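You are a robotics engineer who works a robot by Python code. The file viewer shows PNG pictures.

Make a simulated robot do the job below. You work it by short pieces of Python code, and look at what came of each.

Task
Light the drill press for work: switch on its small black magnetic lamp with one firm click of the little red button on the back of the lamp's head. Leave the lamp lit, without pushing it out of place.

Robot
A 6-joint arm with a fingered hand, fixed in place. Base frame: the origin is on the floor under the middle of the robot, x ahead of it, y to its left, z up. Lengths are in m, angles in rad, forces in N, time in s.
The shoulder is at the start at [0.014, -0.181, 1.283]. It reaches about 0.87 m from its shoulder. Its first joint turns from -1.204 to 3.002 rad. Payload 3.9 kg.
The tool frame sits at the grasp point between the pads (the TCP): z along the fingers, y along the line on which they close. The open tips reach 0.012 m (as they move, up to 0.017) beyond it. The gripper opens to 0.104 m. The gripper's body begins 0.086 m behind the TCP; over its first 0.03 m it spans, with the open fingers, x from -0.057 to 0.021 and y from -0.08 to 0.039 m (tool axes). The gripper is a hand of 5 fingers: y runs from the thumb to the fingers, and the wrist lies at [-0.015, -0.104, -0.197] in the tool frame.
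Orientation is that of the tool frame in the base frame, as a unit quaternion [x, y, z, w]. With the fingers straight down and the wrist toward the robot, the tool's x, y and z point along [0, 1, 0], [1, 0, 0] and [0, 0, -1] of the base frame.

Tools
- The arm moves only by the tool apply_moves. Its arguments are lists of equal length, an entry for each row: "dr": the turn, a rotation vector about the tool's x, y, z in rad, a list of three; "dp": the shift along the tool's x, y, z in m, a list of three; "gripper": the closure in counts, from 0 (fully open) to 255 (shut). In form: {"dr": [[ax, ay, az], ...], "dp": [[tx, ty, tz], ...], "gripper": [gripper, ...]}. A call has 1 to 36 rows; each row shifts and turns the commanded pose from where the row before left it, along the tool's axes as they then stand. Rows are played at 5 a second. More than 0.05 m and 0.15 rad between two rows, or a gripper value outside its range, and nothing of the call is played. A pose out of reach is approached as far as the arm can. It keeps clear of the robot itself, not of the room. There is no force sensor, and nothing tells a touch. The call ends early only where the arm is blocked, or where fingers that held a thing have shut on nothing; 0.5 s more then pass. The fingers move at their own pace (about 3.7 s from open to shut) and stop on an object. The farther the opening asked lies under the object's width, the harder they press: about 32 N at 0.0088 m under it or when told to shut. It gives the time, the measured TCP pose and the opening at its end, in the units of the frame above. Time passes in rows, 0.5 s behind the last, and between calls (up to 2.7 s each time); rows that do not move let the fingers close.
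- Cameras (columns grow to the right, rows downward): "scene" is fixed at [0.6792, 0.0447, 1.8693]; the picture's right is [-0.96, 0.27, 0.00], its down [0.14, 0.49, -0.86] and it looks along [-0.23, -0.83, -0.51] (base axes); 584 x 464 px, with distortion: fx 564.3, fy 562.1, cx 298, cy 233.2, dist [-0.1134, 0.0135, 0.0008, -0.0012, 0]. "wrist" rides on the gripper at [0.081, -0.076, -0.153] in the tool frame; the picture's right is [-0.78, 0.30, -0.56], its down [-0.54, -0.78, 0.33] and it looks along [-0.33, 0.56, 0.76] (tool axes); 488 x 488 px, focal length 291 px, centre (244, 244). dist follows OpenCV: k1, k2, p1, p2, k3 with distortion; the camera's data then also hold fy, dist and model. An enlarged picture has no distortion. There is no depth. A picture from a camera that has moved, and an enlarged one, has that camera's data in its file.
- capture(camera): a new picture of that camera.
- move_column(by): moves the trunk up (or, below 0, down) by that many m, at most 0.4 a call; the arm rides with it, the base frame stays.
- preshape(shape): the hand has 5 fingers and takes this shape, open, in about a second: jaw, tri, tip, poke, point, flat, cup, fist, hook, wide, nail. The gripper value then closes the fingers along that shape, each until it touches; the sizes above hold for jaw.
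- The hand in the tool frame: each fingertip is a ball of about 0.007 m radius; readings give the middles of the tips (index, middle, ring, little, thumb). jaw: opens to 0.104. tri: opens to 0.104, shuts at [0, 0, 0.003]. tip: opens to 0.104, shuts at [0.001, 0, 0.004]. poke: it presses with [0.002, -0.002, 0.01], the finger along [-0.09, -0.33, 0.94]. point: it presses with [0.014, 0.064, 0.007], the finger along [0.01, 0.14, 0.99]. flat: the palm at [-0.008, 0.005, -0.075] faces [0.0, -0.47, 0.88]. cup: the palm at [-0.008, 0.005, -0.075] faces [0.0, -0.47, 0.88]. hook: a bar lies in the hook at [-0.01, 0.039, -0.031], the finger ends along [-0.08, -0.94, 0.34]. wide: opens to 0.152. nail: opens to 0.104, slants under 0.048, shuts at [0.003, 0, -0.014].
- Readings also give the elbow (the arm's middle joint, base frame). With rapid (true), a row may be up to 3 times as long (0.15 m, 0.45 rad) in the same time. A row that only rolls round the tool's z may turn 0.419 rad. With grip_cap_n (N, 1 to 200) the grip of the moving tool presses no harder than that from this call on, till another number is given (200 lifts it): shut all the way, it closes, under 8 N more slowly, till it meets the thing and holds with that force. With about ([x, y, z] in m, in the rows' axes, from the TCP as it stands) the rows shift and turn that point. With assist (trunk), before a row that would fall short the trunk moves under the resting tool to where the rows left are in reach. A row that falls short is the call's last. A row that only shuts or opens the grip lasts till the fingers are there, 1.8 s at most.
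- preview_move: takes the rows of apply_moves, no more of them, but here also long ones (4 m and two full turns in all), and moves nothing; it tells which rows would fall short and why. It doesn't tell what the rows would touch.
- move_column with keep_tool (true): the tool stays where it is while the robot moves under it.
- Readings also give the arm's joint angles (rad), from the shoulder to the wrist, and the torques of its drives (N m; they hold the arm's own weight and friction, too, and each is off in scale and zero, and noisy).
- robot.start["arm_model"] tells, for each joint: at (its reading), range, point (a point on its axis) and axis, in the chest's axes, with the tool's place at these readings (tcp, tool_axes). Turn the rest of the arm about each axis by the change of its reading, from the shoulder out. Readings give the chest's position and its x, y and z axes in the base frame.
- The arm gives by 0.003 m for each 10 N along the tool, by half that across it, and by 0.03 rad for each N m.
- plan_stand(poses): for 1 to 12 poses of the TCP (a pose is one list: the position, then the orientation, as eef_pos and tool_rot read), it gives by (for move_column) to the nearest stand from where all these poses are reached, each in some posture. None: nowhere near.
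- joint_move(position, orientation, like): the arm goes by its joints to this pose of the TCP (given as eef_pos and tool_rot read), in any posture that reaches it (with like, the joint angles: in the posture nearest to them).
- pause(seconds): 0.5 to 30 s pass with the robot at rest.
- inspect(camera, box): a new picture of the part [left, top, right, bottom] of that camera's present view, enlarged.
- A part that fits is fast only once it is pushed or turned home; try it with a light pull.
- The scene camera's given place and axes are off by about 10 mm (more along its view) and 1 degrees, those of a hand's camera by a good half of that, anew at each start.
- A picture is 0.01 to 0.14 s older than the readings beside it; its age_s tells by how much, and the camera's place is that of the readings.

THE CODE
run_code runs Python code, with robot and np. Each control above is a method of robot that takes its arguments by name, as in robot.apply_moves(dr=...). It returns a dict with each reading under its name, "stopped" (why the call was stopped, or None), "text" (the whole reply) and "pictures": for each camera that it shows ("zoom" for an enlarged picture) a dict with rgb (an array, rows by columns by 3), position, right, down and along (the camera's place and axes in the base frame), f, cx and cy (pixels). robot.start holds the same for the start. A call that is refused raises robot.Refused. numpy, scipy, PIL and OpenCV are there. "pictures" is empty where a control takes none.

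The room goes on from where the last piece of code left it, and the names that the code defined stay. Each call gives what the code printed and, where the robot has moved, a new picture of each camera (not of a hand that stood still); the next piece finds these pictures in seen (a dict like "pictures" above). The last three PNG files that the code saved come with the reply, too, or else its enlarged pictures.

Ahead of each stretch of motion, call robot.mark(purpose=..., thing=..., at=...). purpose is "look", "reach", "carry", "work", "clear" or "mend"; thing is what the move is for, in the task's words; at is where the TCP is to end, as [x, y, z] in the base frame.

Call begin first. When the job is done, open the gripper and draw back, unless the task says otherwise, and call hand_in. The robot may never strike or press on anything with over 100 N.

Request:
begin()

```text
The code runs in /workdir/runs/start0.
time_s: 0.0
eef_pos: [0.4572, -0.405, 1.4947]
tool_rot: [0.707, 0.707, 0.001, -0.001]
gripper_width: 0.1036
shape: jaw
fingertips: [[0.0063, 0.0587, 0.0026], [-0.0114, 0.0582, 0.0047], [-0.0286, 0.0591, 0.0001], [-0.043, 0.057, -0.0189], [-0.0005, -0.0591, 0.0027]]
joint angles: [-0.133, 2.56, 0.0, 0.953, -0.408, 1.326, 2.806]
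joint torques: [9.44, 11.0, -0.44, -5.84, 1.12, -0.59, 0.03]
elbow: [0.0843, -0.3617, 1.5527]
trunk travel left (down, up): [-0.385, 0.072]
chest position: [-0.0259, -0.0046, 1.2816]
chest axes: [[0.9999, 0.0003, -0.0153], [-0.0002, 1.0, 0.0035], [0.0153, -0.0035, 0.9999]]
at 0 s; pictures: scene, wrist
```

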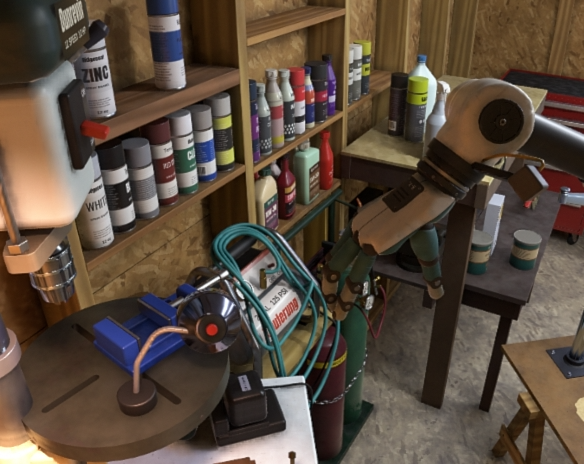

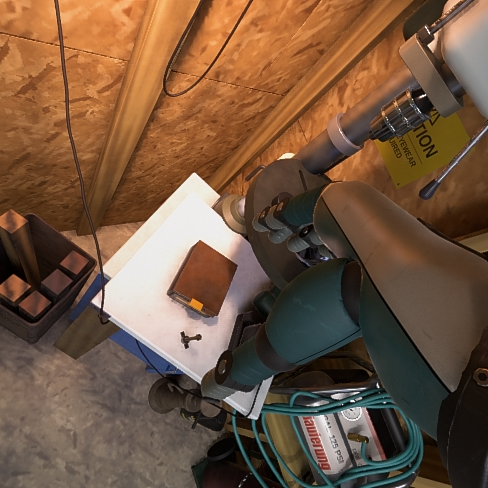

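```python
import json
from PIL import Image
s=robot.start
print({k:v for k,v in s.items() if k not in('pictures',)})
for k,p in s['pictures'].items():
    print(k,{a:b for a,b in p.items() if a!='rgb'})
z=robot.inspect(camera='scene',box=[100,260,280,430])
print({a:b for a,b in z['pictures']['zoom'].items() if a!='rgb'}, z['pictures']['zoom']['rgb'].shape)
z1=z['pictures']['zoom']
z=robot.inspect(camera='scene',box=[165,280,255,360])
z2=z['pictures']['zoom']
print({a:b for a,b in z['pictures']['zoom'].items() if a!='rgb'}, z['pictures']['zoom']['rgb'].shape)
```

```text
{'stopped': None, 'text': 'time_s: 0.0\neef_pos: [0.4572, -0.405, 1.4947]\ntool_rot: [0.707, 0.707, 0.001, -0.001]\ngripper_width: 0.1036\nshape: jaw\nfingertips: [[0.0063, 0.0587, 0.0026], [-0.0114, 0.0582, 0.0047], [-0.0286, 0.0591, 0.0001], [-0.043, 0.057, -0.0189], [-0.0005, -0.0591, 0.0027]]\njoint angles: [-0.133, 2.56, 0.0, 0.953, -0.408, 1.326, 2.806]\njoint torques: [9.44, 11.0, -0.44, -5.84, 1.12, -0.59, 0.03]\nelbow: [0.0843, -0.3617, 1.5527]\ntrunk travel left (down, up): [-0.385, 0.072]\nchest position: [-0.0259, -0.0046, 1.2816]\nchest axes: [[0.9999, 0.0003, -0.0153], [-0.0002, 1.0, 0.0035], [0.0153, -0.0035, 0.9999]]', 'time_s': 0.0, 'eef_pos': [0.4572, -0.405, 1.4947], 'tool_rot': [0.707, 0.707, 0.001, -0.001], 'gripper_width': 0.1036, 'shape': 'jaw', 'fingertips': [[0.0063, 0.0587, 0.0026], [-0.0114, 0.0582, 0.0047], [-0.0286, 0.0591, 0.0001], [-0.043, 0.057, -0.0189], [-0.0005, -0.0591, 0.0027]], 'joint angles': [-0.133, 2.56, 0.0, 0.953, -0.408, 1.326, 2.806], 'joint torques': [9.44, 11.0, -0.44, -5.84, 1.12, -0.59, 0.03], 'elbow': [0.0843, -0.3617, 1.5527], 'trunk travel left (down, up)': [-0.385, 0.072], 'chest position': [-0.0259, -0.0046, 1.2816], 'chest axes': [[0.9999, 0.0003, -0.0153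], [-0.0002, 1.0, 0.0035], [0.0153, -0.0035, 0.9999]], 'arm_model': {'at': [-0.13282, 2.56127, 0.0, 0.95243, -0.40911, 1.32715, 2.80666], 'range': [[-1.15192, 2.96706], [-0.40143, 2.56563], [0.0, 0.0], [0.03491, 2.51327], [-2.86234, 2.86234], [-2.00713, 2.00713], [-3.00197, 3.00197]], 'point': [[0.0394, -0.1071, 0.0014], [0.0394, -0.1768, 0.0017], [0.0504, -0.231, 0.0842], [0.1055, -0.3573, 0.2727], [0.1756, -0.4013, 0.3315], [0.3712, -0.4082, 0.4207], [0.405, -0.4084, 0.3773]], 'axis': [[-0.0001, -1.0, 0.0035], [-0.9913, 0.0005, 0.132], [0.0, 0.0, 0.0], [0.0724, 0.8382, 0.5406], [0.8717, -0.3166, 0.3741], [0.2592, 0.9457, 0.1962], [0.6139, -0.0045, -0.7894]], 'slides': [False, False, False, False, False, False, False], 'tcp': [0.4787, -0.3943, 0.225], 'tool_axes': [[-0.0002, 1.0, -0.0059], [0.9999, 0.0003, 0.0152], [0.0152, -0.0059, -0.9999]]}}
scene {'position': array([0.6792, 0.0447, 1.8693]), 'right': array([-0.9624,  0.2717,  0.    ]), 'down': array([ 0.1391,  0.4929, -0.8589]), 'along': array([-0.2333, -0.8266, -0.5122]), 'f': 564.3, 'cx': 298.0, 'cy': 233.2, 'fy': 562.1, 'dist': array([-0.1134,  0.0135,  0.0008, -0.0012,  0.    ]), 'model': 'radial', 'age_s': 0.102}
wrist {'position': array([ 0.3806, -0.3226,  1.6496]), 'right': array([ 0.2975, -0.7758,  0.5565]), 'down': array([-0.7771, -0.5354, -0.3309]), 'along': array([ 0.5546, -0.3341, -0.7621]), 'f': 291.1, 'cx': 244.0, 'cy': 244.0, 'age_s': 0.074}
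{'position': array([0.6792, 0.0447, 1.8693]), 'right': array([-0.9624,  0.2717,  0.    ]), 'down': array([ 0.1391,  0.4929, -0.8589]), 'along': array([-0.2333, -0.8266, -0.5122]), 'f': 1480.7, 'cx': 582.3, 'cy': -70.6, 'age_s': 0.102} (462, 584, 3)
{'position': array([0.6792, 0.0447, 1.8693]), 'right': array([-0.9624,  0.2717,  0.    ]), 'down': array([ 0.1391,  0.4929, -0.8589]), 'along': array([-0.2333, -0.8266, -0.5122]), 'f': 3195.0, 'cx': 794.4, 'cy': -266.6, 'age_s': 0.102} (462, 584, 3)
at 0 s; pictures: 002_zoom.png, 003_zoom.png
```

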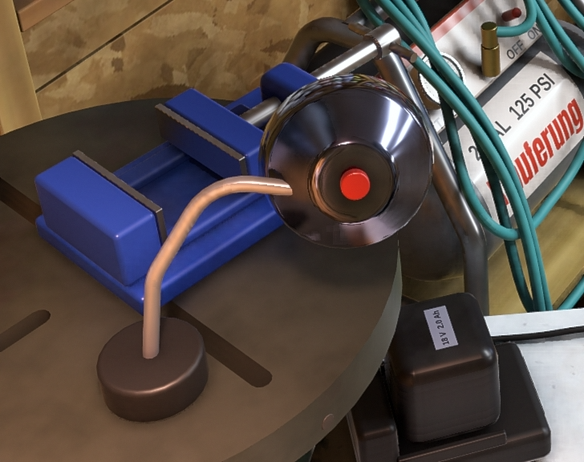

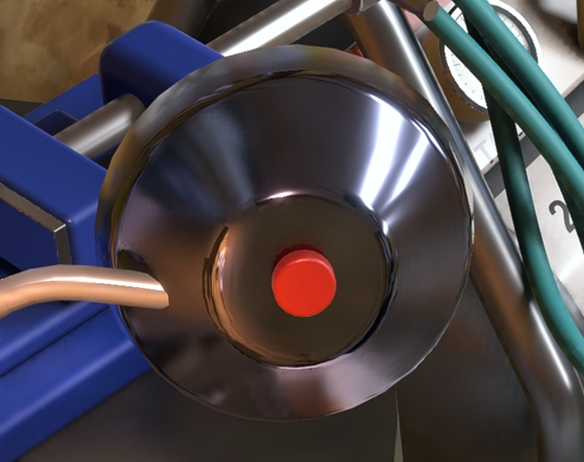

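```python
import cv2
from scipy.spatial.transform import Rotation as R
def ray(p,u,v):
    if 'dist' in p and p.get('dist') is not None:
        K=np.array([[p['f'],0,p['cx']],[0,p.get('fy',p['f']),p['cy']],[0,0,1]])
        x,y=cv2.undistortPoints(np.array([[[u,v]]],float),K,np.array(p['dist']))[0,0]
    else:
        x=(u-p['cx'])/p['f'];y=(v-p['cy'])/p.get('fy',p['f'])
    d=np.array(p['along'])+x*np.array(p['right'])+y*np.array(p['down'])
    return np.array(p['position']),d/np.linalg.norm(d)
def proj(p,X):
    d=np.array(X)-p['position']
    c=np.array([d@p['right'],d@p['down'],d@p['along']])
    if 'dist' in p and p.get('dist') is not None:
        K=np.array([[p['f'],0,p['cx']],[0,p.get('fy',p['f']),p['cy']],[0,0,1]])
        return cv2.projectPoints(c[None],np.zeros(3),np.zeros(3),K,np.array(p['dist']))[0][0,0]
    return np.array([p['cx']+p['f']*c[0]/c[2],p['cy']+p['f']*c[1]/c[2]])
def tri(rays):
    A=np.zeros((3,3));b=np.zeros(3)
    for o,d in rays:
        M=np.eye(3)-np.outer(d,d);A+=M;b+=M@o
    X=np.linalg.solve(A,b)
    return X,[np.linalg.norm(np.cross(X-o,d)) for o,d in rays]
o,d=ray(z2,304,286)
print(o,d)
w0=s['pictures']['wrist']; sc0=s['pictures']['scene']
for t in (.5,.6,.7,.8,.9):
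    print(t,o+t*d,proj(w0,o+t*d))
zw=robot.inspect(camera='wrist',box=[210,130,370,330])['pictures']['zoom']
zw2=robot.inspect(camera='wrist',box=[130,270,330,440])['pictures']['zoom']
zs2=robot.inspect(camera='scene',box=[170,340,340,464])['pictures']['zoom']
```

```text
[0.6792 0.0447 1.8693] [-0.059939   -0.76289186 -0.64374166]
0.5 [ 0.6492305  -0.33674593  1.54742917] [286.78250495  33.60583757]
0.6 [ 0.6432366  -0.41303512  1.483055  ] [297.46346691 147.31851785]
0.7 [ 0.6372427  -0.4893243   1.41868084] [304.07654054 217.72325575]
0.8 [ 0.6312488  -0.56561349  1.35430667] [308.57388915 265.60335927]
0.9 [ 0.6252549  -0.64190267  1.2899325 ] [311.83082162 300.27762569]
at 0 s; pictures: 004_zoom.png, 005_zoom.png, 006_zoom.png
```

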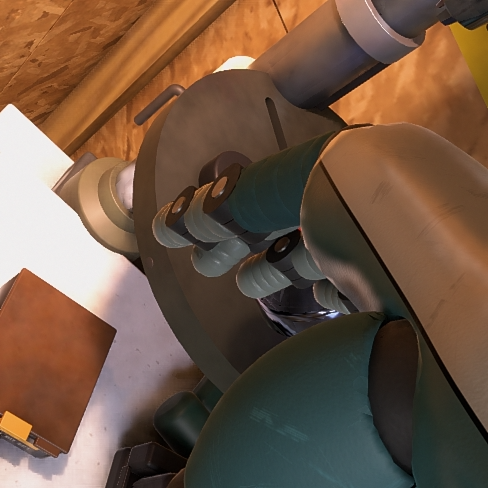

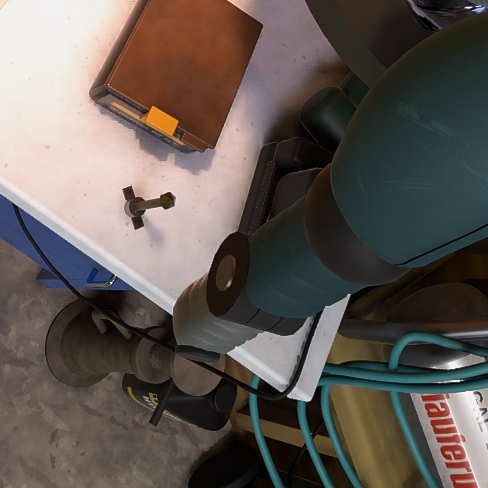

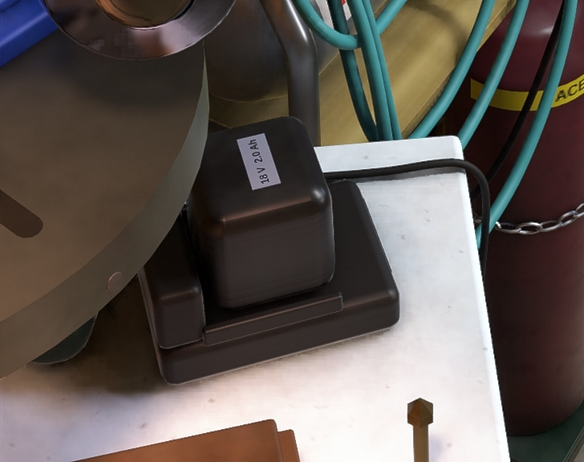

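```python
print('dot',tri([ray(zs2,114,281),ray(zw,150,262)]))
print('corner',tri([ray(zs2,458,137),ray(zw2,309,400)]))
print('key',tri([ray(zs2,420,410),ray(zw2,168,200)]))
print('base',tri([ray(z1,151,354),ray(zw,228,176)]))
zw3=robot.inspect(camera='wrist',box=[260,170,350,280])['pictures']['zoom']
zs3=robot.inspect(camera='scene',box=[0,280,240,464])['pictures']['zoom']
zs4=robot.inspect(camera='scene',box=[0,0,260,330])['pictures']['zoom']
```

```text
dot (array([ 0.66534896, -0.48751888,  1.27962497]), [np.float64(0.00599483553279481), np.float64(0.005994835532794731)])
corner (array([ 0.44315224, -0.7704952 ,  1.02644917]), [np.float64(0.009423995906277089), np.float64(0.009423995906277205)])
key (array([ 0.52927186, -0.54264703,  1.08561621]), [np.float64(0.008099435517445458), np.float64(0.008099435517445693)])
base (array([ 0.74212212, -0.5075592 ,  1.32209176]), [np.float64(0.0005832118743518777), np.float64(0.0005832118743517985)])
at 0 s; pictures: 007_zoom.png, 008_zoom.png, 009_zoom.png
```

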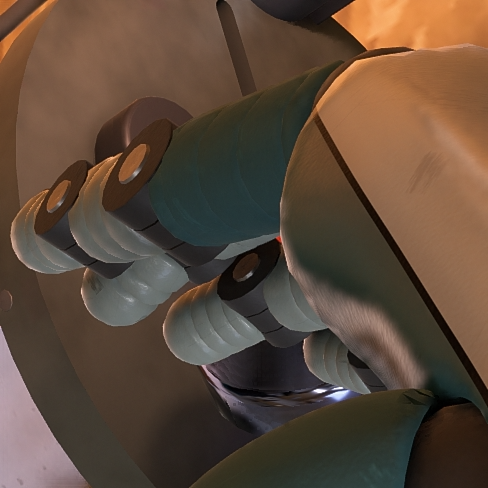

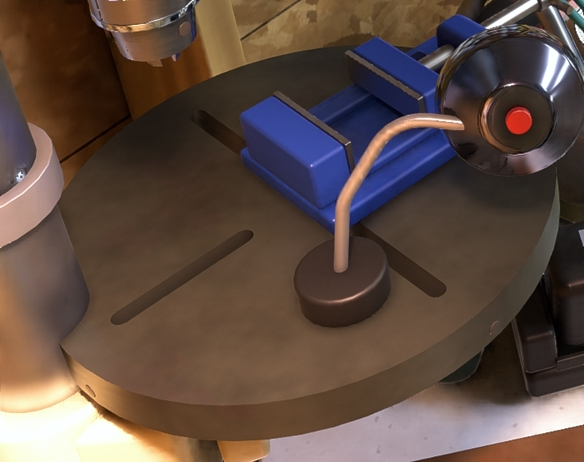

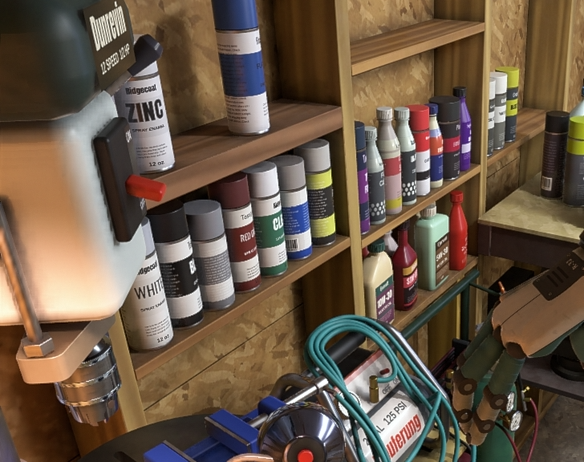

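```python
print('btn',tri([ray(z2,304,286),ray(zw3,281,239)]))
zw4=robot.inspect(camera='wrist',box=[285,205,335,255])['pictures']['zoom']
zs5=robot.inspect(camera='scene',box=[300,150,480,330])['pictures']['zoom']
Rt=R.from_quat(s['tool_rot']).as_matrix();P=np.array(s['eef_pos'])
for f in s['fingertips']:
    X=P+Rt@np.array(f);print(X,proj(zs5,X),proj(w0,X))
```

```text
btn (array([ 0.63764995, -0.50223089,  1.41487712]), [np.float64(0.005536079539013983), np.float64(0.0055360795390140514)])
[ 0.5159     -0.39869267  1.49211783] [143.67143343 410.08186974] [259.37592398 227.7722753 ]
[ 0.5154     -0.41638666  1.48996777] [131.40744754 388.93617846] [274.71071352 241.804897  ]
[ 0.5163    -0.4335996  1.4945191] [117.41794525 357.79470107] [294.7388625  250.68364206]
[ 0.5142     -0.44805329  1.51347828] [112.84316215 303.57218319] [325.23220628 255.11403072]
[ 0.3981     -0.40549236  1.4919986 ] [390.12862725 355.5557392 ] [210.3800209  397.27104729]
at 0 s; pictures: 010_zoom.png, 011_zoom.png
```

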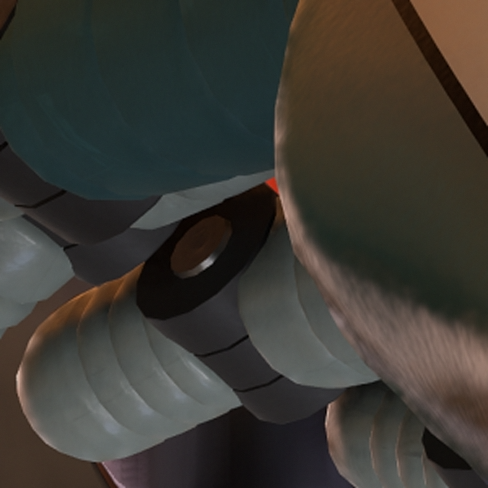

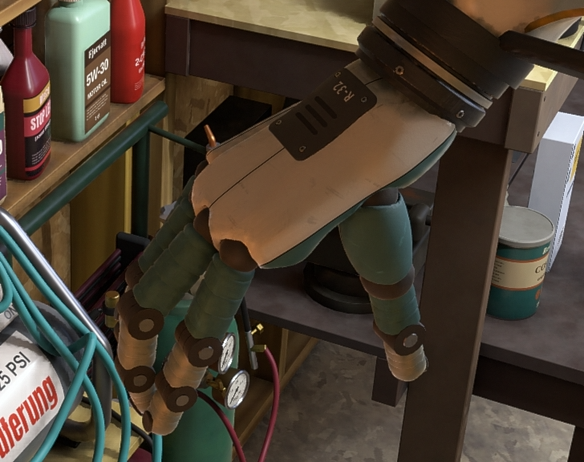

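```python
B=np.array([0.636,-0.501,1.414]); a=np.array([0.02,-0.87,-0.48]);a/=np.linalg.norm(a)
ft=np.array([-0.09,-0.33,0.94]);ft/=np.linalg.norm(ft); pt=np.array([0.002,-0.002,0.01])
def orient(a,roll=0):
    f=Rt@ft
    ax=np.cross(f,a);ang=np.arctan2(np.linalg.norm(ax),f@a)
    return R.from_rotvec(a*roll).as_matrix()@R.from_rotvec(ax/np.linalg.norm(ax)*ang).as_matrix()@Rt
def rows(P0,R0,P1,R1,n,ease=True):
    rv=R.from_matrix(R0.T@R1).as_rotvec()
    t=np.linspace(0,1,n+1)
    if ease: t=0.5-0.5*np.cos(np.pi*t)
    dr=[];dp=[]
    for i in range(n):
        Ri=R0@R.from_rotvec(rv*t[i]).as_matrix()
        dr.append((rv*(t[i+1]-t[i])).tolist()); dp.append((Ri.T@(P1-P0)*(t[i+1]-t[i])).tolist())
    return dict(dr=dr,dp=dp,gripper=[0]*n)
np.set_printoptions(precision=4,suppress=True)
for roll in (-0.6,-0.3,0,0.3,0.6):
    R1=orient(a,roll);P1=B-0.06*a-R1@pt
    print(roll,R1.T,'wrist',P1+R1@[-0.015,-0.104,-0.197],'cam',P1+R1@[0.081,-0.076,-0.153])
    print(robot.preview_move(**rows(P,Rt,P1,R1,14))['text'])
R1=orient(a,0);P1=B-0.06*a-R1@pt
robot.mark(purpose='reach',thing="red button on the back of the lamp's head",at=P1.tolist())
r=robot.preshape(shape='poke');print(r['text'])
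```

```text
-0.6 [[-0.7165  0.4012 -0.5707]
 [ 0.6716  0.6179 -0.4088]
 [ 0.1886 -0.6762 -0.7121]] wrist [ 0.5394 -0.3783  1.6418] cam [ 0.4977 -0.3523  1.5442]
would fall short: row 3, 4, 5, 6, 7, 8, 9, 10, 11, 13 (row 3: joint 2 at its end (1 is at the shoulder); short by 0.012 m and 0.07 rad; no clear posture reaches the last pose from here; it does with the tool turned by [0.017, -0.384, 0.367] rad about the base axes; with assist the robot looks for a place from which the rows are in reach)
fingertips at the last pose, as now bent (base frame): [[0.67, -0.404, 1.424], [0.683, -0.41, 1.432], [0.695, -0.415, 1.445], [0.701, -0.409, 1.468], [0.596, -0.478, 1.476]]
-0.3 [[-0.4797  0.4924 -0.7262]
 [ 0.8353  0.5097 -0.206 ]
 [ 0.2687 -0.7055 -0.6558]] wrist [ 0.5021 -0.3628  1.6121] cam [ 0.4913 -0.3323  1.5078]
would fall short: row 3, 4, 5, 6, 7, 8, 9, 10, 11, 13 (row 3: joint 2 at its end (1 is at the shoulder); short by 0.012 m and 0.07 rad; another posture of the arm reaches the last pose; with assist the robot looks for a place from which the rows are in reach)
fingertips at the last pose, as now bent (base frame): [[0.68, -0.409, 1.435], [0.69, -0.418, 1.446], [0.697, -0.424, 1.461], [0.697, -0.418, 1.485], [0.585, -0.471, 1.464]]
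0 [[-0.2002  0.5467 -0.813 ]
 [ 0.9237  0.3819  0.0294]
 [ 0.3265 -0.7451 -0.5815]] wrist [ 0.4764 -0.3425  1.5742] cam [ 0.4974 -0.3121  1.4714]
would fall short: row 3, 4, 5, 6, 7, 8, 9, 10, 11, 13 (row 3: joint 2 at its end (1 is at the shoulder); short by 0.012 m and 0.07 rad; another posture of the arm reaches the last pose; with assist the robot looks for a place from which the rows are in reach)
fingertips at the last pose, as now bent (base frame): [[0.687, -0.416, 1.448], [0.691, -0.426, 1.461], [0.693, -0.432, 1.477], [0.688, -0.427, 1.501], [0.579, -0.464, 1.45]]
0.3 [[ 0.0971  0.5592 -0.8233]
 [ 0.9291  0.2457  0.2764]
 [ 0.3569 -0.7918 -0.4957]] wrist [ 0.4645 -0.3192  1.5314] cam [ 0.5155 -0.2934  1.4383]
would fall short: row 3, 4, 5, 6, 7, 8, 9, 10, 11, 12 (row 3: joint 2 at its end (1 is at the shoulder); short by 0.012 m and 0.07 rad; another posture of the arm reaches the last pose; with assist the robot looks for a place from which the rows are in reach)
fingertips at the last pose, as now bent (base frame): [[0.688, -0.424, 1.462], [0.687, -0.434, 1.476], [0.684, -0.441, 1.492], [0.674, -0.434, 1.513], [0.578, -0.456, 1.435]]
0.6 [[ 0.3855  0.5288 -0.7561]
 [ 0.8509  0.1134  0.513 ]
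 [ 0.357  -0.8411 -0.4063]] wrist [ 0.4675 -0.2949  1.4876] cam [ 0.5441 -0.278   1.4115]
would fall short: row 3, 4, 5, 6, 7, 8, 9, 10, 11, 12, 13 (row 3: joint 2 at its end (1 is at the shoulder); short by 0.012 m and 0.07 rad; another posture of the arm reaches the last pose; with assist the robot looks for a place from which the rows are in reach)
fingertips at the last pose, as now bent (base frame): [[0.684, -0.432, 1.476], [0.679, -0.442, 1.489], [0.671, -0.447, 1.503], [0.657, -0.439, 1.521], [0.582, -0.448, 1.421]]
time_s: 1.6
eef_pos: [0.4571, -0.405, 1.4947]
tool_rot: [0.707, 0.707, 0.001, -0.001]
gripper_width: 0.0002
shape: poke
fingertips: [[0.0013, 0.0072, 0.0048], [-0.0094, -0.0028, -0.0452], [-0.025, -0.0062, -0.0497], [-0.0379, -0.0093, -0.0577], [0.0115, 0.0013, -0.0374]]
joint angles: [-0.133, 2.56, 0.0, 0.951, -0.408, 1.328, 2.806]
joint torques: [9.26, 10.58, -0.23, -5.95, 1.13, -0.46, -0.02]
elbow: [0.0843, -0.3617, 1.5527]
trunk travel left (down, up): [-0.385, 0.072]
chest position: [-0.026, -0.0046, 1.2816]
chest axes: [[0.9999, 0.0001, -0.0152], [0.0, 1.0, 0.0035], [0.0152, -0.0035, 0.9999]]
at 2 s; pictures: scene, wrist
```

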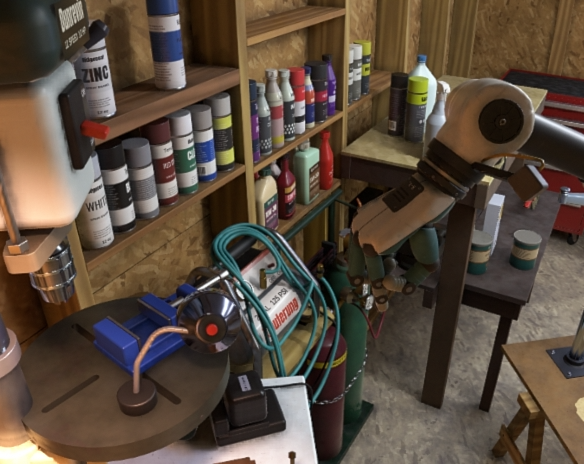

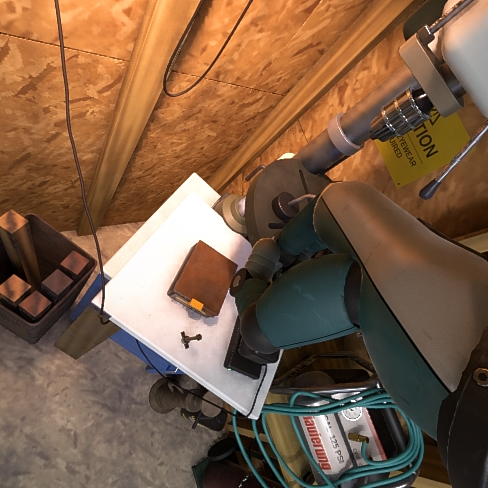

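```python
from scipy.optimize import least_squares
am=s['arm_model'];q0=np.array(am['at']);rng=np.array(am['range']);pts=np.array(am['point']);axs=np.array(am['axis'])
Cp=np.array(r['chest position']);Cr=np.array(r['chest axes']).T
def fk(q,dz=0,full=False):
    Rm=np.eye(3);t=np.zeros(3);J=[]
    for i in range(7):
        J.append(Rm@pts[i]+t)
        if i==2: continue
        Ri=R.from_rotvec(axs[i]/np.linalg.norm(axs[i])*(q[i]-q0[i])).as_matrix()
        t=t+Rm@(pts[i]-Ri@pts[i]);Rm=Rm@Ri
    p=Cp+Cr@(Rm@np.array(am['tcp'])+t)+[0,0,dz];Ro=Cr@Rm@np.array(am['tool_axes']).T
    if full: return p,Ro,np.array([Cp+Cr@j+[0,0,dz] for j in J])
    return p,Ro
print(fk(q0,full=True))
idx=[0,1,3,4,5,6]
def ik(Pd,Rd,qi,dz=0):
    def f(x):
        q=np.zeros(7);q[idx]=x;p,Ro=fk(q,dz)
        return np.r_[p-Pd,0.3*R.from_matrix(Rd.T@Ro).as_rotvec()]
    x0=np.clip(np.array(qi)[idx],rng[idx,0]+1e-4,rng[idx,1]-1e-4)
    o=least_squares(f,x0,bounds=(rng[idx,0],rng[idx,1]),max_nfev=60)
    q=np.zeros(7);q[idx]=o.x
    return q,np.linalg.norm(o.fun)
rs=np.random.RandomState(0)
for roll in (-1.2,-0.9,-0.6,-0.3,0,0.3,0.6,0.9,1.2,1.5):
    R1=orient(a,roll);P1=B-0.03*a-R1@pt
    sols=[]
    q,e=ik(P1,R1,q0);print('roll',roll,'near',q,round(e,4))
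    for k in range(14):
        q,e=ik(P1,R1,rs.uniform(rng[:,0],rng[:,1]))
        if e<1e-4 and not any(np.abs(q-x).max()<0.02 for x in sols): sols.append(q)
    for q in sols: print('    ',q,'elbow',fk(q,full=True)[2][3])
zw5=robot.inspect(camera='wrist',box=[240,160,340,290])['pictures']['zoom']
zs6=robot.inspect(camera='scene',box=[330,230,450,330])['pictures']['zoom']
r_pre=r
```

```text
(array([ 0.4561, -0.3996,  1.4979]), array([[-0.0003,  1.    ,  0.    ],
       [ 1.    ,  0.0003, -0.0024],
       [-0.0024,  0.    , -1.0001]]), array([[ 0.0134, -0.1117,  1.282 ],
       [ 0.0134, -0.1814,  1.2821],
       [ 0.0257, -0.2359,  1.3642],
       [ 0.0836, -0.3628,  1.5514],
       [ 0.1546, -0.407 ,  1.609 ],
       [ 0.3516, -0.4142,  1.6952],
       [ 0.3847, -0.4143,  1.6513]]))
roll -1.2 near [-0.7678  2.5656  0.      0.3568 -0.2244  1.5803  1.1376] 0.1382
roll -0.9 near [-0.6947  2.5656  0.      0.4762 -0.2012  1.3571  1.3164] 0.1007
roll -0.6 near [-0.5826  2.5656  0.      0.6785 -0.2522  1.0687  1.5211] 0.0674
roll -0.3 near [-0.4734  2.5656  0.      0.8934 -0.3913  0.7554  1.7932] 0.0419
     [ 1.8015  0.2587  0.      0.6864 -0.1045 -1.5983 -1.25  ] elbow [ 0.3194 -0.266   1.3797]
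roll 0 near [-0.3904  2.5656  0.      1.0685 -0.6896  0.4744  2.2192] 0.0302
     [ 1.5608  0.2654  0.      1.0935 -0.1358 -1.5387 -1.0603] elbow [ 0.3333 -0.2682  1.3039]
roll 0.3 near [-0.335   2.5656  0.      1.167  -1.1886  0.3133  2.8467] 0.0448
     [ 1.3896  0.2524  0.      1.3011 -0.2591 -1.3707 -0.8426] elbow [ 0.3335 -0.264   1.2489]
roll 0.6 near [-0.3805  2.5656  0.      1.0661 -1.2212  0.2677  3.002 ] 0.0928
     [ 1.2577  0.2226  0.      1.3783 -0.4782 -1.1542 -0.5651] elbow [ 0.3285 -0.2545  1.2064]
roll 0.9 near [-0.4972  2.5656  0.      0.8751 -1.074   0.2121  3.002 ] 0.1556
     [ 1.1688  0.1953  0.      1.3369 -0.8137 -0.9505 -0.1587] elbow [ 0.3223 -0.2456  1.1779]
     [1.1516 0.4539 0.     1.5993 2.6826 1.1348 2.7958] elbow [ 0.2958 -0.3265  1.1841]
roll 1.2 near [-0.7599  2.5656  0.      0.5214 -0.8316  0.1248  3.002 ] 0.2164
     [ 1.1353  0.1896  0.      1.2009 -1.2533 -0.8713  0.3951] elbow [ 0.3189 -0.2437  1.1675]
roll 1.5 near [-1.1386  2.5656  0.      0.0349 -0.5115  0.0469  3.002 ] 0.2594
     [ 1.1318  0.2102  0.      1.4508  1.7876  1.0091 -2.7027] elbow [ 0.3173 -0.2504  1.167 ]
     [ 1.1729  0.1869  0.      0.9948 -1.6532 -0.9808  0.9348] elbow [ 0.3232 -0.2429  1.179 ]
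at 2 s; pictures: 019_zoom.png, 020_zoom.png
```

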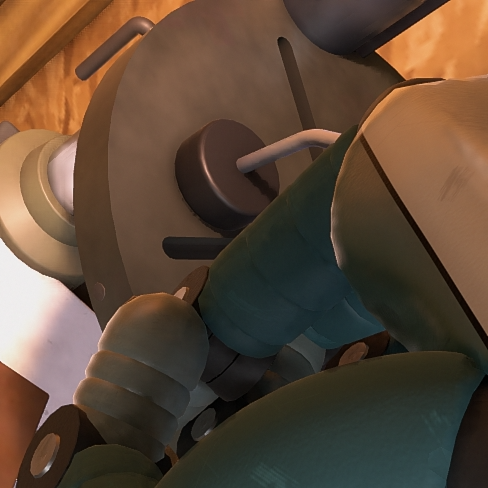

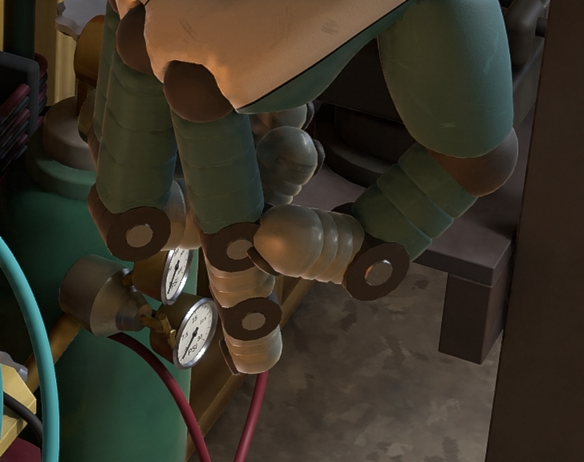

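```python
from scipy.optimize import minimize
tipc=np.array([0.0013,0.0072,0.0048])
print('base top',tri([ray(z1,151,355),ray(zw5,241,165)]))
print('slot end',tri([ray(zs3,441,293),ray(zw5,166,247)]))
print('slot2 end',tri([ray(zs3,115,321),ray(zw5,283,40)]))
def best(stand,dz,a):
    T=B-(stand+0.007)*a
    def Q(x):
        q=np.zeros(7);q[idx]=x;return q
    def c(x):
        p,Ro=fk(Q(x),dz);return p+Ro@tipc-T
    def f(x):
        p,Ro=fk(Q(x),dz);return 1-(Ro@ft)@a
    bd=[(rng[i,0]+0.05,rng[i,1]-0.02) for i in idx]
    o=minimize(f,np.array([-0.45,2.54,0.95,-0.5,0.7,2.0]),constraints={'type':'eq','fun':c},bounds=bd,method='SLSQP')
    return Q(o.x),np.degrees(np.arccos(1-o.fun))
for stand in (0.0,0.02,0.035,0.05):
    for dz in (0,0.07):
        q,ang=best(stand,dz,a);p,Ro,J=fk(q,dz,True)
        print(stand,dz,q,round(ang,1),'finger',Ro@ft,'wrist',J[5],'cam',p+Ro@[0.081,-0.076,-0.153])
```

```text
base top (array([ 0.744 , -0.5153,  1.3205]), [np.float64(0.0055414388289233875), np.float64(0.005541438828923187)])
slot end (array([ 0.6921, -0.5019,  1.3001]), [np.float64(0.00576899628311186), np.float64(0.005768996283112039)])
slot2 end (array([ 0.8693, -0.5311,  1.2994]), [np.float64(0.005173169411235727), np.float64(0.005173169411235551)])
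0.0 0 [-0.4144  2.5456  0.      1.0563 -0.6955  0.4317  2.2248] 4.2 finger [ 0.0898 -0.8612 -0.5004] wrist [ 0.4583 -0.4069  1.537 ] cam [ 0.4843 -0.373   1.4362]
code7:16: RuntimeWarning: invalid value encountered in arccos
  return Q(o.x),np.degrees(np.arccos(1-o.fun))
0.0 0.07 [-0.5037  2.5456  0.      1.0674 -0.7112  0.4872  2.1849] nan finger [ 0.0201 -0.8754 -0.483 ] wrist [ 0.4793 -0.4054  1.5624] cam [ 0.4875 -0.3743  1.4578]
0.02 0 [-0.3784  2.5456  0.      1.1062 -0.6535  0.3966  2.1938] 7.3 finger [ 0.1416 -0.8484 -0.5101] wrist [ 0.4508 -0.399   1.5425] cam [ 0.4783 -0.3623  1.4431]
0.02 0.07 [-0.4556  2.5456  0.      1.1368 -0.7319  0.4299  2.2314] 2.9 finger [ 0.0673 -0.8633 -0.5002] wrist [ 0.4692 -0.3949  1.5653] cam [ 0.4822 -0.3612  1.4619]
0.035 0 [-0.3529  2.5456  0.      1.1439 -0.6209  0.3666  2.1713] 9.6 finger [ 0.1806 -0.8372 -0.5162] wrist [ 0.4453 -0.393   1.5458] cam [ 0.4742 -0.3543  1.4476]
0.035 0.07 [-0.4284  2.5456  0.      1.1729 -0.7028  0.4053  2.2119] 5.2 finger [ 0.1038 -0.8527 -0.512 ] wrist [ 0.4635 -0.3889  1.57  ] cam [ 0.4778 -0.3532  1.4675]
0.05 0 [-0.329   2.5456  0.      1.1811 -0.5828  0.3347  2.1429] 12.0 finger [ 0.2197 -0.8251 -0.5206] wrist [ 0.4401 -0.387   1.5488] cam [ 0.4703 -0.3463  1.4518]
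0.05 0.07 [-0.4028  2.5456  0.      1.2083 -0.6698  0.3791  2.189 ] 7.5 finger [ 0.1405 -0.8409 -0.5227] wrist [ 0.458  -0.383   1.5744] cam [ 0.4736 -0.3452  1.4728]
at 2 s; pictures: none, as the robot has not moved
```

```python
def cur(r): return np.array(r['eef_pos']),R.from_quat(r['tool_rot']).as_matrix()
def poses2rows(Ps,Rs,g=0):
    dr=[];dp=[]
    for i in range(len(Ps)-1):
        dr.append(R.from_matrix(Rs[i].T@Rs[i+1]).as_rotvec().tolist());dp.append((Rs[i].T@(Ps[i+1]-Ps[i])).tolist())
    return dict(dr=dr,dp=dp,gripper=[g]*len(dr))
B=np.array([0.640,-0.499,1.417])
def best2(T,a,q2=2.535,q6min=0.45):
    def Q(x):
        q=np.zeros(7);q[idx]=x;return q
    def c(x):
        p,Ro=fk(Q(x));return p+off+Ro@tipc-T
    def f(x):
        p,Ro=fk(Q(x));return 1-(Ro@ft)@a
    bd=[(rng[i,0]+0.05,rng[i,1]-0.02) for i in idx];bd[1]=(0,q2);bd[4]=(q6min,2)
    o=minimize(f,np.array([-0.45,2.53,0.95,-0.5,0.7,2.0]),constraints={'type':'eq','fun':c},bounds=bd,method='SLSQP')
    return Q(o.x),np.degrees(np.arccos(1-o.fun))
Pc,Rc=cur(r);qc=np.array(r['joint angles']);off=Pc-fk(qc)[0];print(off)
q1,ang=best2(B-0.057*a,a);print(q1,ang)
n=14;t=0.5-0.5*np.cos(np.pi*np.linspace(0,1,n+1))
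Ps=[];Rs=[]
for ti in t:
    p,Ro=fk(qc+(q1-qc)*ti);Ps.append(p+off);Rs.append(R.from_matrix(Ro).as_matrix());print(p+off+Ro@tipc)
Rs[0]=Rc
mv=poses2rows(Ps,Rs);print(np.linalg.norm(mv['dr'],axis=1),np.linalg.norm(mv['dp'],axis=1))
print(robot.preview_move(**mv)['text']);print(Rs[-1].T,Rs[-1]@ft)
def wcam(P_,R_):
    Rw=Rt.T@np.array([w0['right'],w0['down'],w0['along']]).T; tw=Rt.T@(w0['position']-P)
    M=R_@Rw
    return dict(position=P_+R_@tw,right=M[:,0],down=M[:,1],along=M[:,2],f=291.1,cx=244,cy=244)
print(proj(wcam(Ps[-1],Rs[-1]),B),proj(wcam(Ps[-1],Rs[-1]),Ps[-1]+Rs[-1]@tipc))
w1=seen['wrist'];sc1=seen['scene']
# high-resolution tiles of the present wrist view, for calibration later
tilesA=[robot.inspect(camera='wrist',box=b)['pictures']['zoom'] for b in ([340,60,488,208],[280,360,408,488],[150,230,270,350],[205,235,295,325])]
```

```text
[ 0.0011 -0.005  -0.0033]
[-0.3613  2.535   0.      1.1164 -0.2506  0.45    1.7855] 15.956767088697244
[ 0.4643 -0.4037  1.4899]
[ 0.4669 -0.4042  1.4891]
[ 0.4744 -0.4056  1.4867]
[ 0.4865 -0.4079  1.483 ]
[ 0.5022 -0.4109  1.4782]
[ 0.5208 -0.4147  1.4729]
[ 0.5408 -0.4191  1.4674]
[ 0.5611 -0.424   1.4621]
[ 0.5805 -0.4291  1.4573]
[ 0.5979 -0.4341  1.4532]
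[ 0.6126 -0.4389  1.45  ]
[ 0.6241 -0.4431  1.4475]
[ 0.6324 -0.4463  1.4458]
[ 0.6372 -0.4484  1.4449]
[ 0.6389 -0.4491  1.4445]
[0.017  0.0424 0.0678 0.0893 0.1057 0.1162 0.1206 0.119  0.1116 0.0991
 0.0821 0.0615 0.038  0.0129] [0.0027 0.008  0.0128 0.0168 0.0197 0.0213 0.0216 0.0206 0.0186 0.0158
 0.0125 0.009  0.0054 0.0018]
every row is in reach
fingertips at the last pose, as now bent (base frame): [[0.638, -0.448, 1.447], [0.606, -0.43, 1.484], [0.605, -0.439, 1.499], [0.603, -0.443, 1.513], [0.608, -0.422, 1.464]]
[[-0.2899  0.5604 -0.7759]
 [ 0.7899  0.5979  0.1367]
 [ 0.5405 -0.5732 -0.6159]] [ 0.2734 -0.7863 -0.5541]
[201.696  346.3593] [242.4591 290.4162]
at 2 s; pictures: scene, wrist, 023_zoom.png, 024_zoom.png, 025_zoom.png
```

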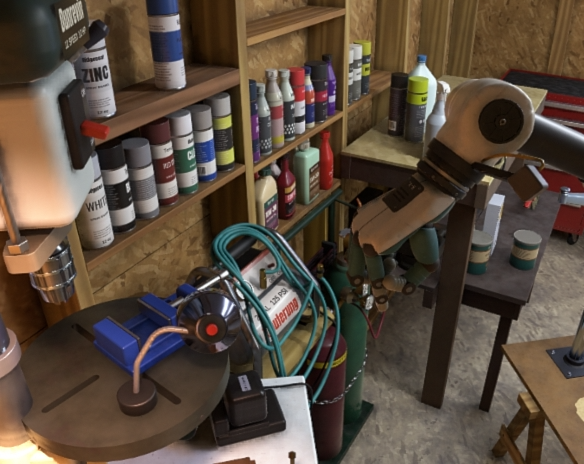

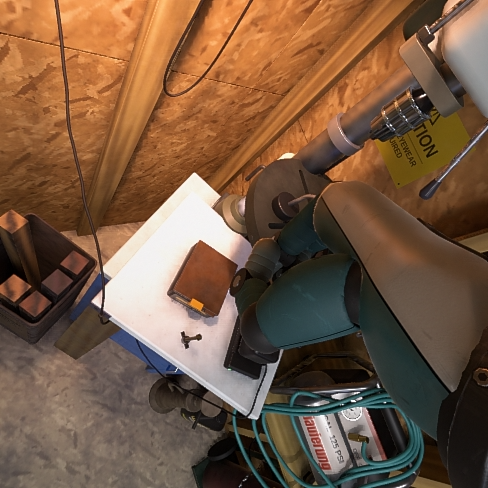

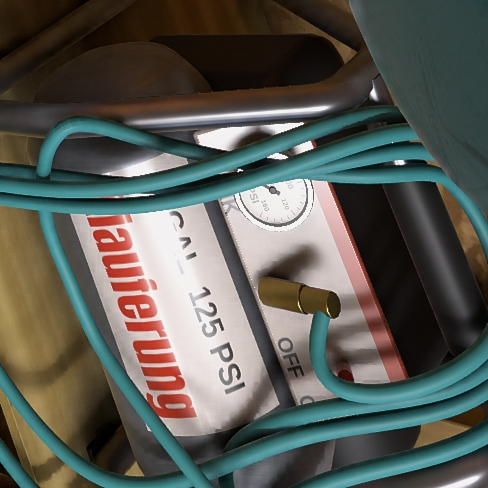

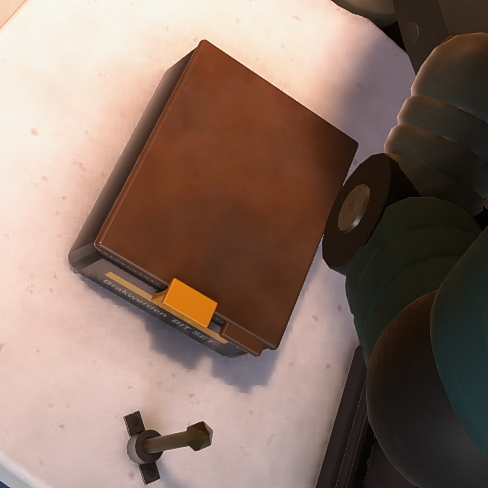

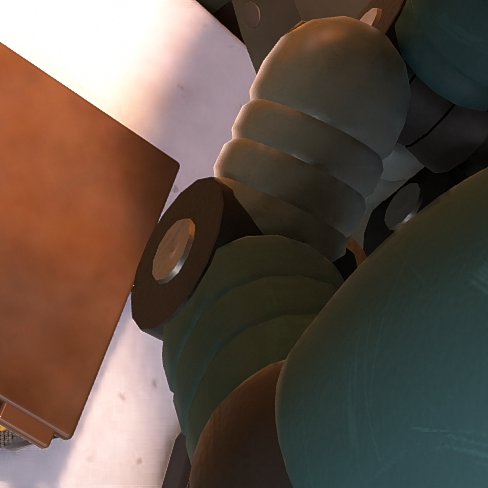

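```python
robot.mark(purpose='reach',thing="red button on the back of the lamp's head",at=Ps[-1].tolist())
r2=robot.apply_moves(**mv);print(r2['text']);Pcmd,Rcmd=Ps[-1].copy(),Rs[-1].copy()
print(Pcmd,R.from_matrix(Rcmd).as_quat())
```

```text
time_s: 4.8
eef_pos: [0.6307, -0.4509, 1.4472]
tool_rot: [0.425, 0.791, -0.139, 0.418]
gripper_width: 0.0002
shape: poke
fingertips: [[0.0027, 0.0008, 0.0027], [-0.0089, -0.0032, -0.0476], [-0.0243, -0.007, -0.0555], [-0.0372, -0.0085, -0.0609], [0.0056, -0.0031, -0.0411]]
joint angles: [-0.354, 2.532, 0.0, 1.129, -0.262, 0.442, 1.789]
joint torques: [13.3, 9.77, -0.21, -6.56, 1.18, -0.8, 0.04]
elbow: [0.1401, -0.3723, 1.5244]
joints allow a turn about the tool's z of: [0.175, -0.175]
trunk travel left (down, up): [-0.385, 0.072]
chest position: [-0.024, -0.0043, 1.2821]
chest axes: [[0.9999, 0.0001, -0.0159], [0.0, 1.0, 0.0035], [0.0159, -0.0035, 0.9999]]
[ 0.6309 -0.4514  1.4475] [ 0.4267  0.7911 -0.1379  0.416 ]
at 5 s; pictures: scene, wrist
```

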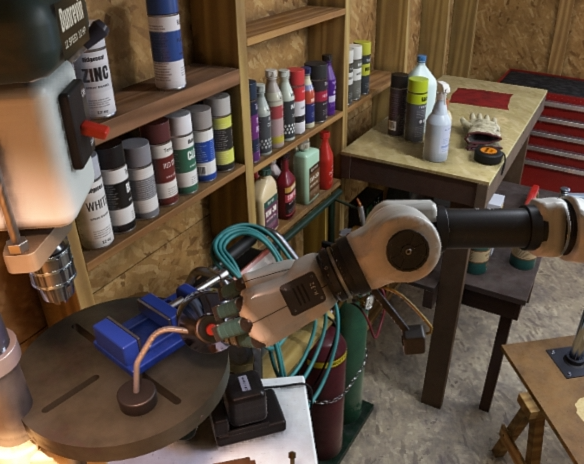

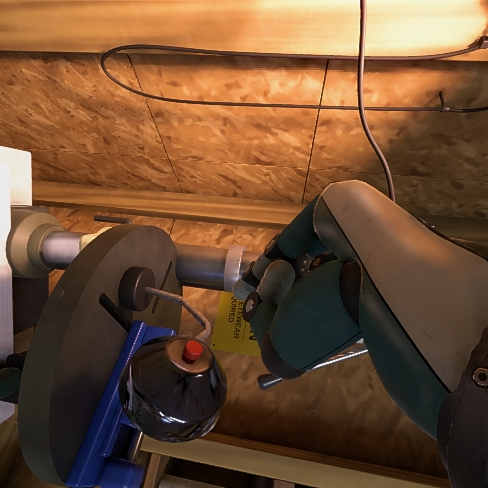

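```python
w2=seen['wrist'];sc2=seen['scene']
y1=robot.inspect(camera='wrist',box=[112,322,236,446])['pictures']['zoom']
y2=robot.inspect(camera='scene',box=[175,285,275,365])['pictures']['zoom']
y3=robot.inspect(camera='wrist',box=[165,255,285,375])['pictures']['zoom']
print({k:v for k,v in y1.items() if k!='rgb'})
```

```text
{'position': array([ 0.4634, -0.3624,  1.4677]), 'right': array([0.156 , 0.0627, 0.9858]), 'down': array([-0.2764, -0.9554,  0.1045]), 'along': array([ 0.9483, -0.2888, -0.1318]), 'f': 1145.7, 'cx': 519.5, 'cy': -307.0, 'age_s': 0.102}
at 5 s; pictures: 029_zoom.png, 030_zoom.png, 031_zoom.png
```

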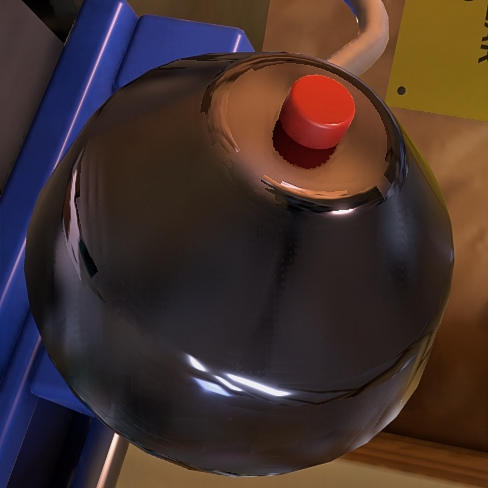

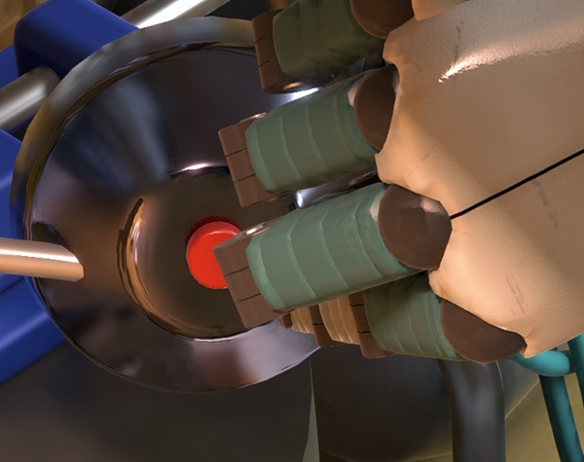

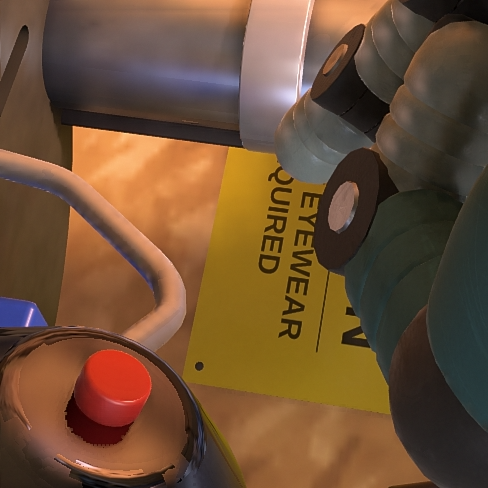

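```python
P2,R2=cur(r2)
tip2=P2+R2@np.array(r2['fingertips'][0]);print('tip',tip2)
print('btn',tri([ray(z2,304,286),ray(y1,323,99)]))
def overlay(p,circs,name,scale=2,lines=()):
    im=cv2.resize(np.ascontiguousarray(p['rgb']),None,fx=scale,fy=scale,interpolation=cv2.INTER_CUBIC)
    im=np.clip(255*(im/255.)**0.7,0,255).astype(np.uint8)
    for X,rad in circs:
        o_=p['position'];d_=(X-o_);d_/=np.linalg.norm(d_);u=np.cross(d_,[0,0,1.]);u/=np.linalg.norm(u);v=np.cross(d_,u)
        pp=np.array([(proj(p,X+rad*(np.cos(t)*u+np.sin(t)*v))+.5)*scale-.5 for t in np.linspace(0,2*np.pi,40)])
        cv2.polylines(im,[np.round(pp).astype(np.int32)],True,(0,255,0),1)
    for L in lines:
        pp=np.array([(proj(p,X)+.5)*scale-.5 for X in L]);cv2.polylines(im,[np.round(pp).astype(np.int32)],False,(0,255,255),1)
    Image.fromarray(im).save(name)
y4=robot.inspect(camera='wrist',box=[215,255,285,325])['pictures']['zoom']
y5=robot.inspect(camera='scene',box=[195,305,275,369])['pictures']['zoom']
y6=robot.inspect(camera='wrist',box=[40,210,190,360])['pictures']['zoom']
tips=[(P2+R2@np.array(f),0.007) for f in r2['fingertips']]
overlay(y4,[tips[0],tips[4]],'o1.png');overlay(y5,[tips[0],tips[4]],'o2.png');overlay(y6,[],'o3.png')
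print(proj(y4,tip2),proj(y5,tip2),y4['f'],y5['f'])
```

```text
tip [ 0.632  -0.4505  1.4436]
btn (array([ 0.6367, -0.4967,  1.4123]), [np.float64(0.00011631604105424945), np.float64(0.00011631604105449204)])
[169.6545 300.2395] [184.0136 208.0617] 2029.4 3985.2
at 5 s; pictures: o1.png, o2.png, o3.png
```

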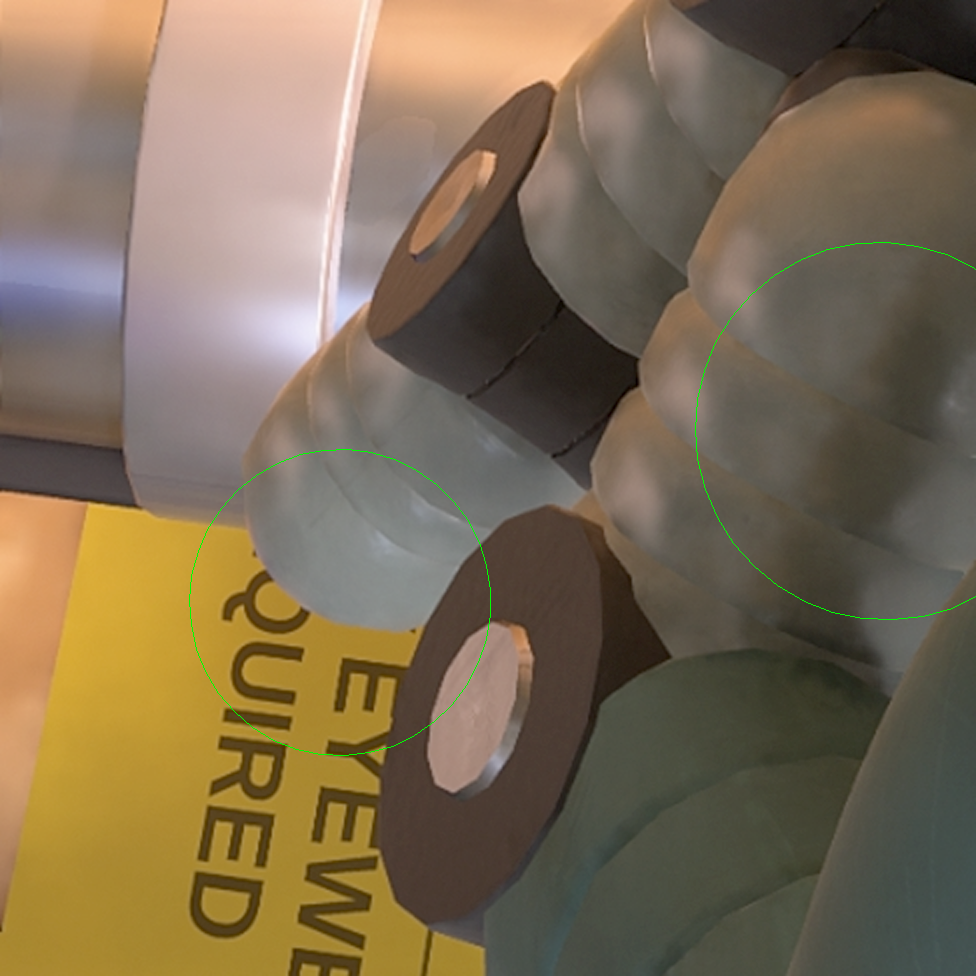

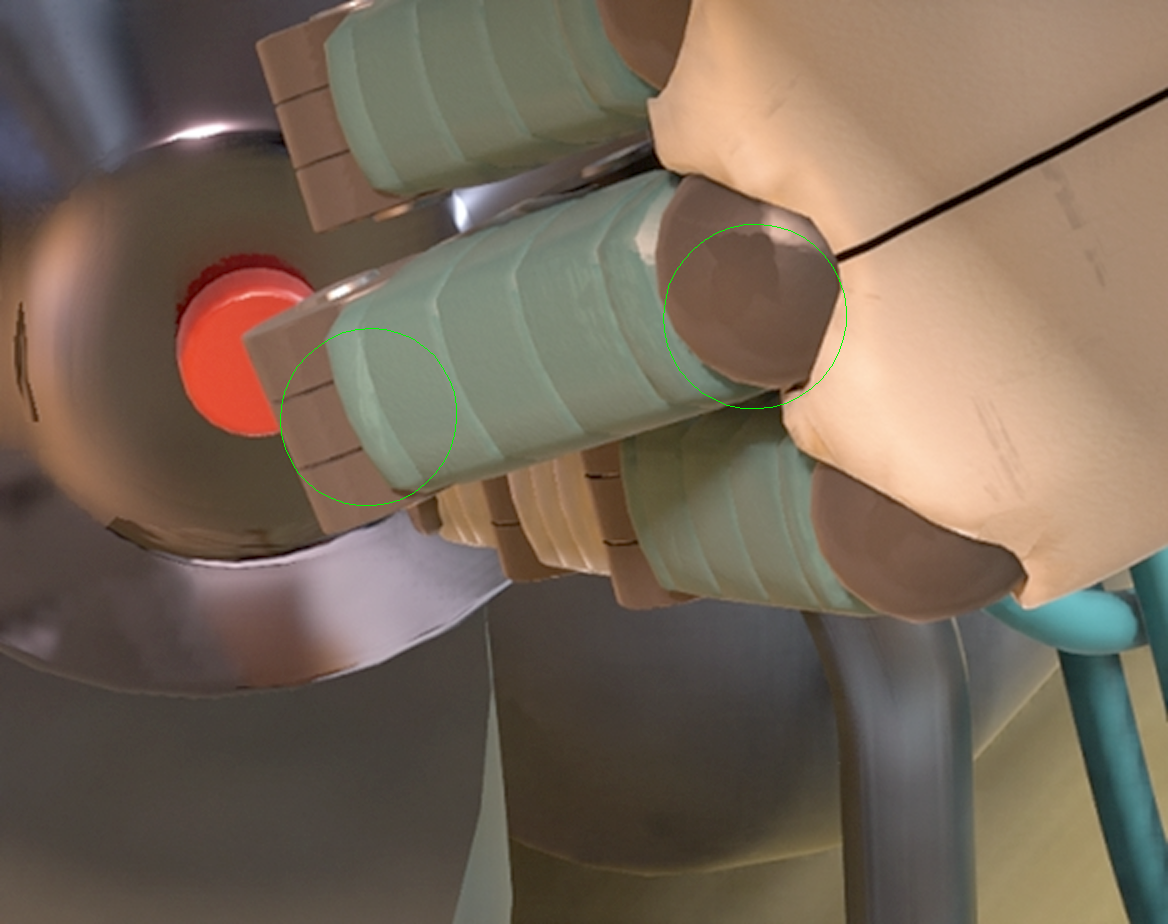

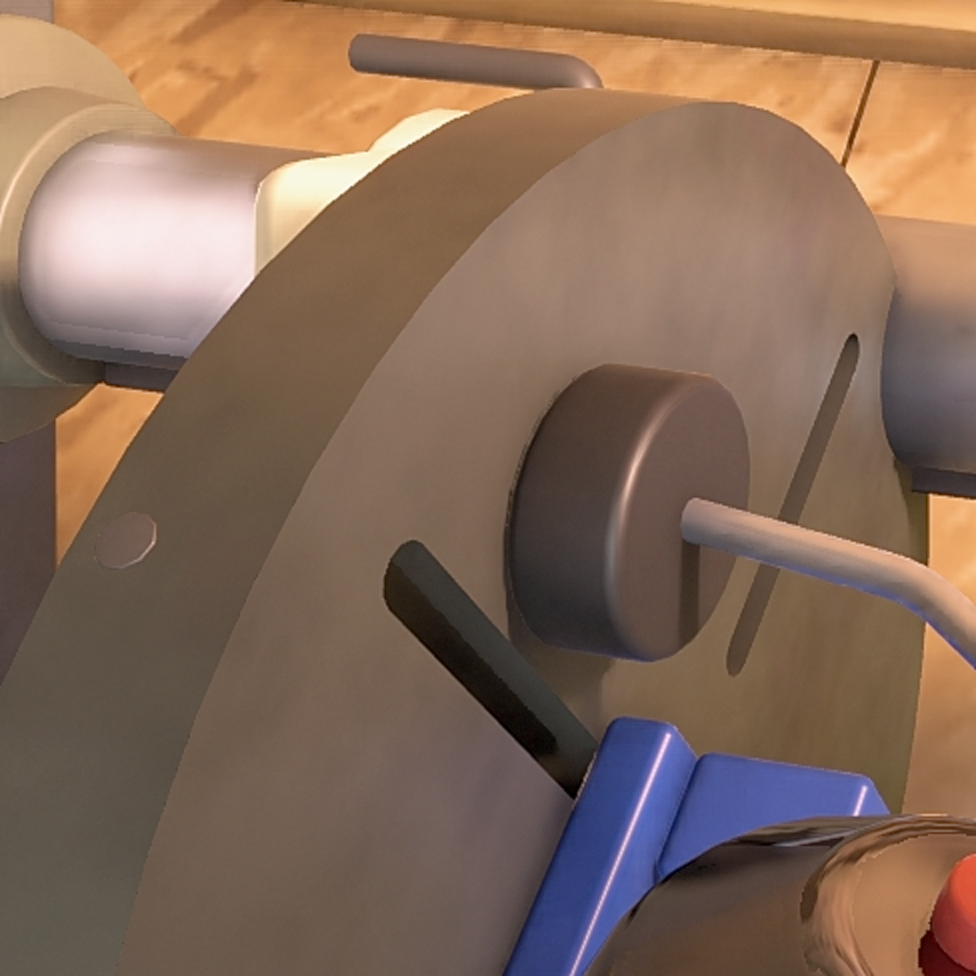

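```python
tipsA=[(P+Rt@np.array(f),0.007) for f in s['fingertips']]
overlay(zw3,tipsA,'o1.png');overlay(zs5,tipsA,'o2.png')
PA,RA=cur(r_pre)
overlay(zs6,[(PA+RA@np.array(f),0.007) for f in r_pre['fingertips']],'o3.png')
```

```text
at 5 s; pictures: o1.png, o2.png, o3.png
```

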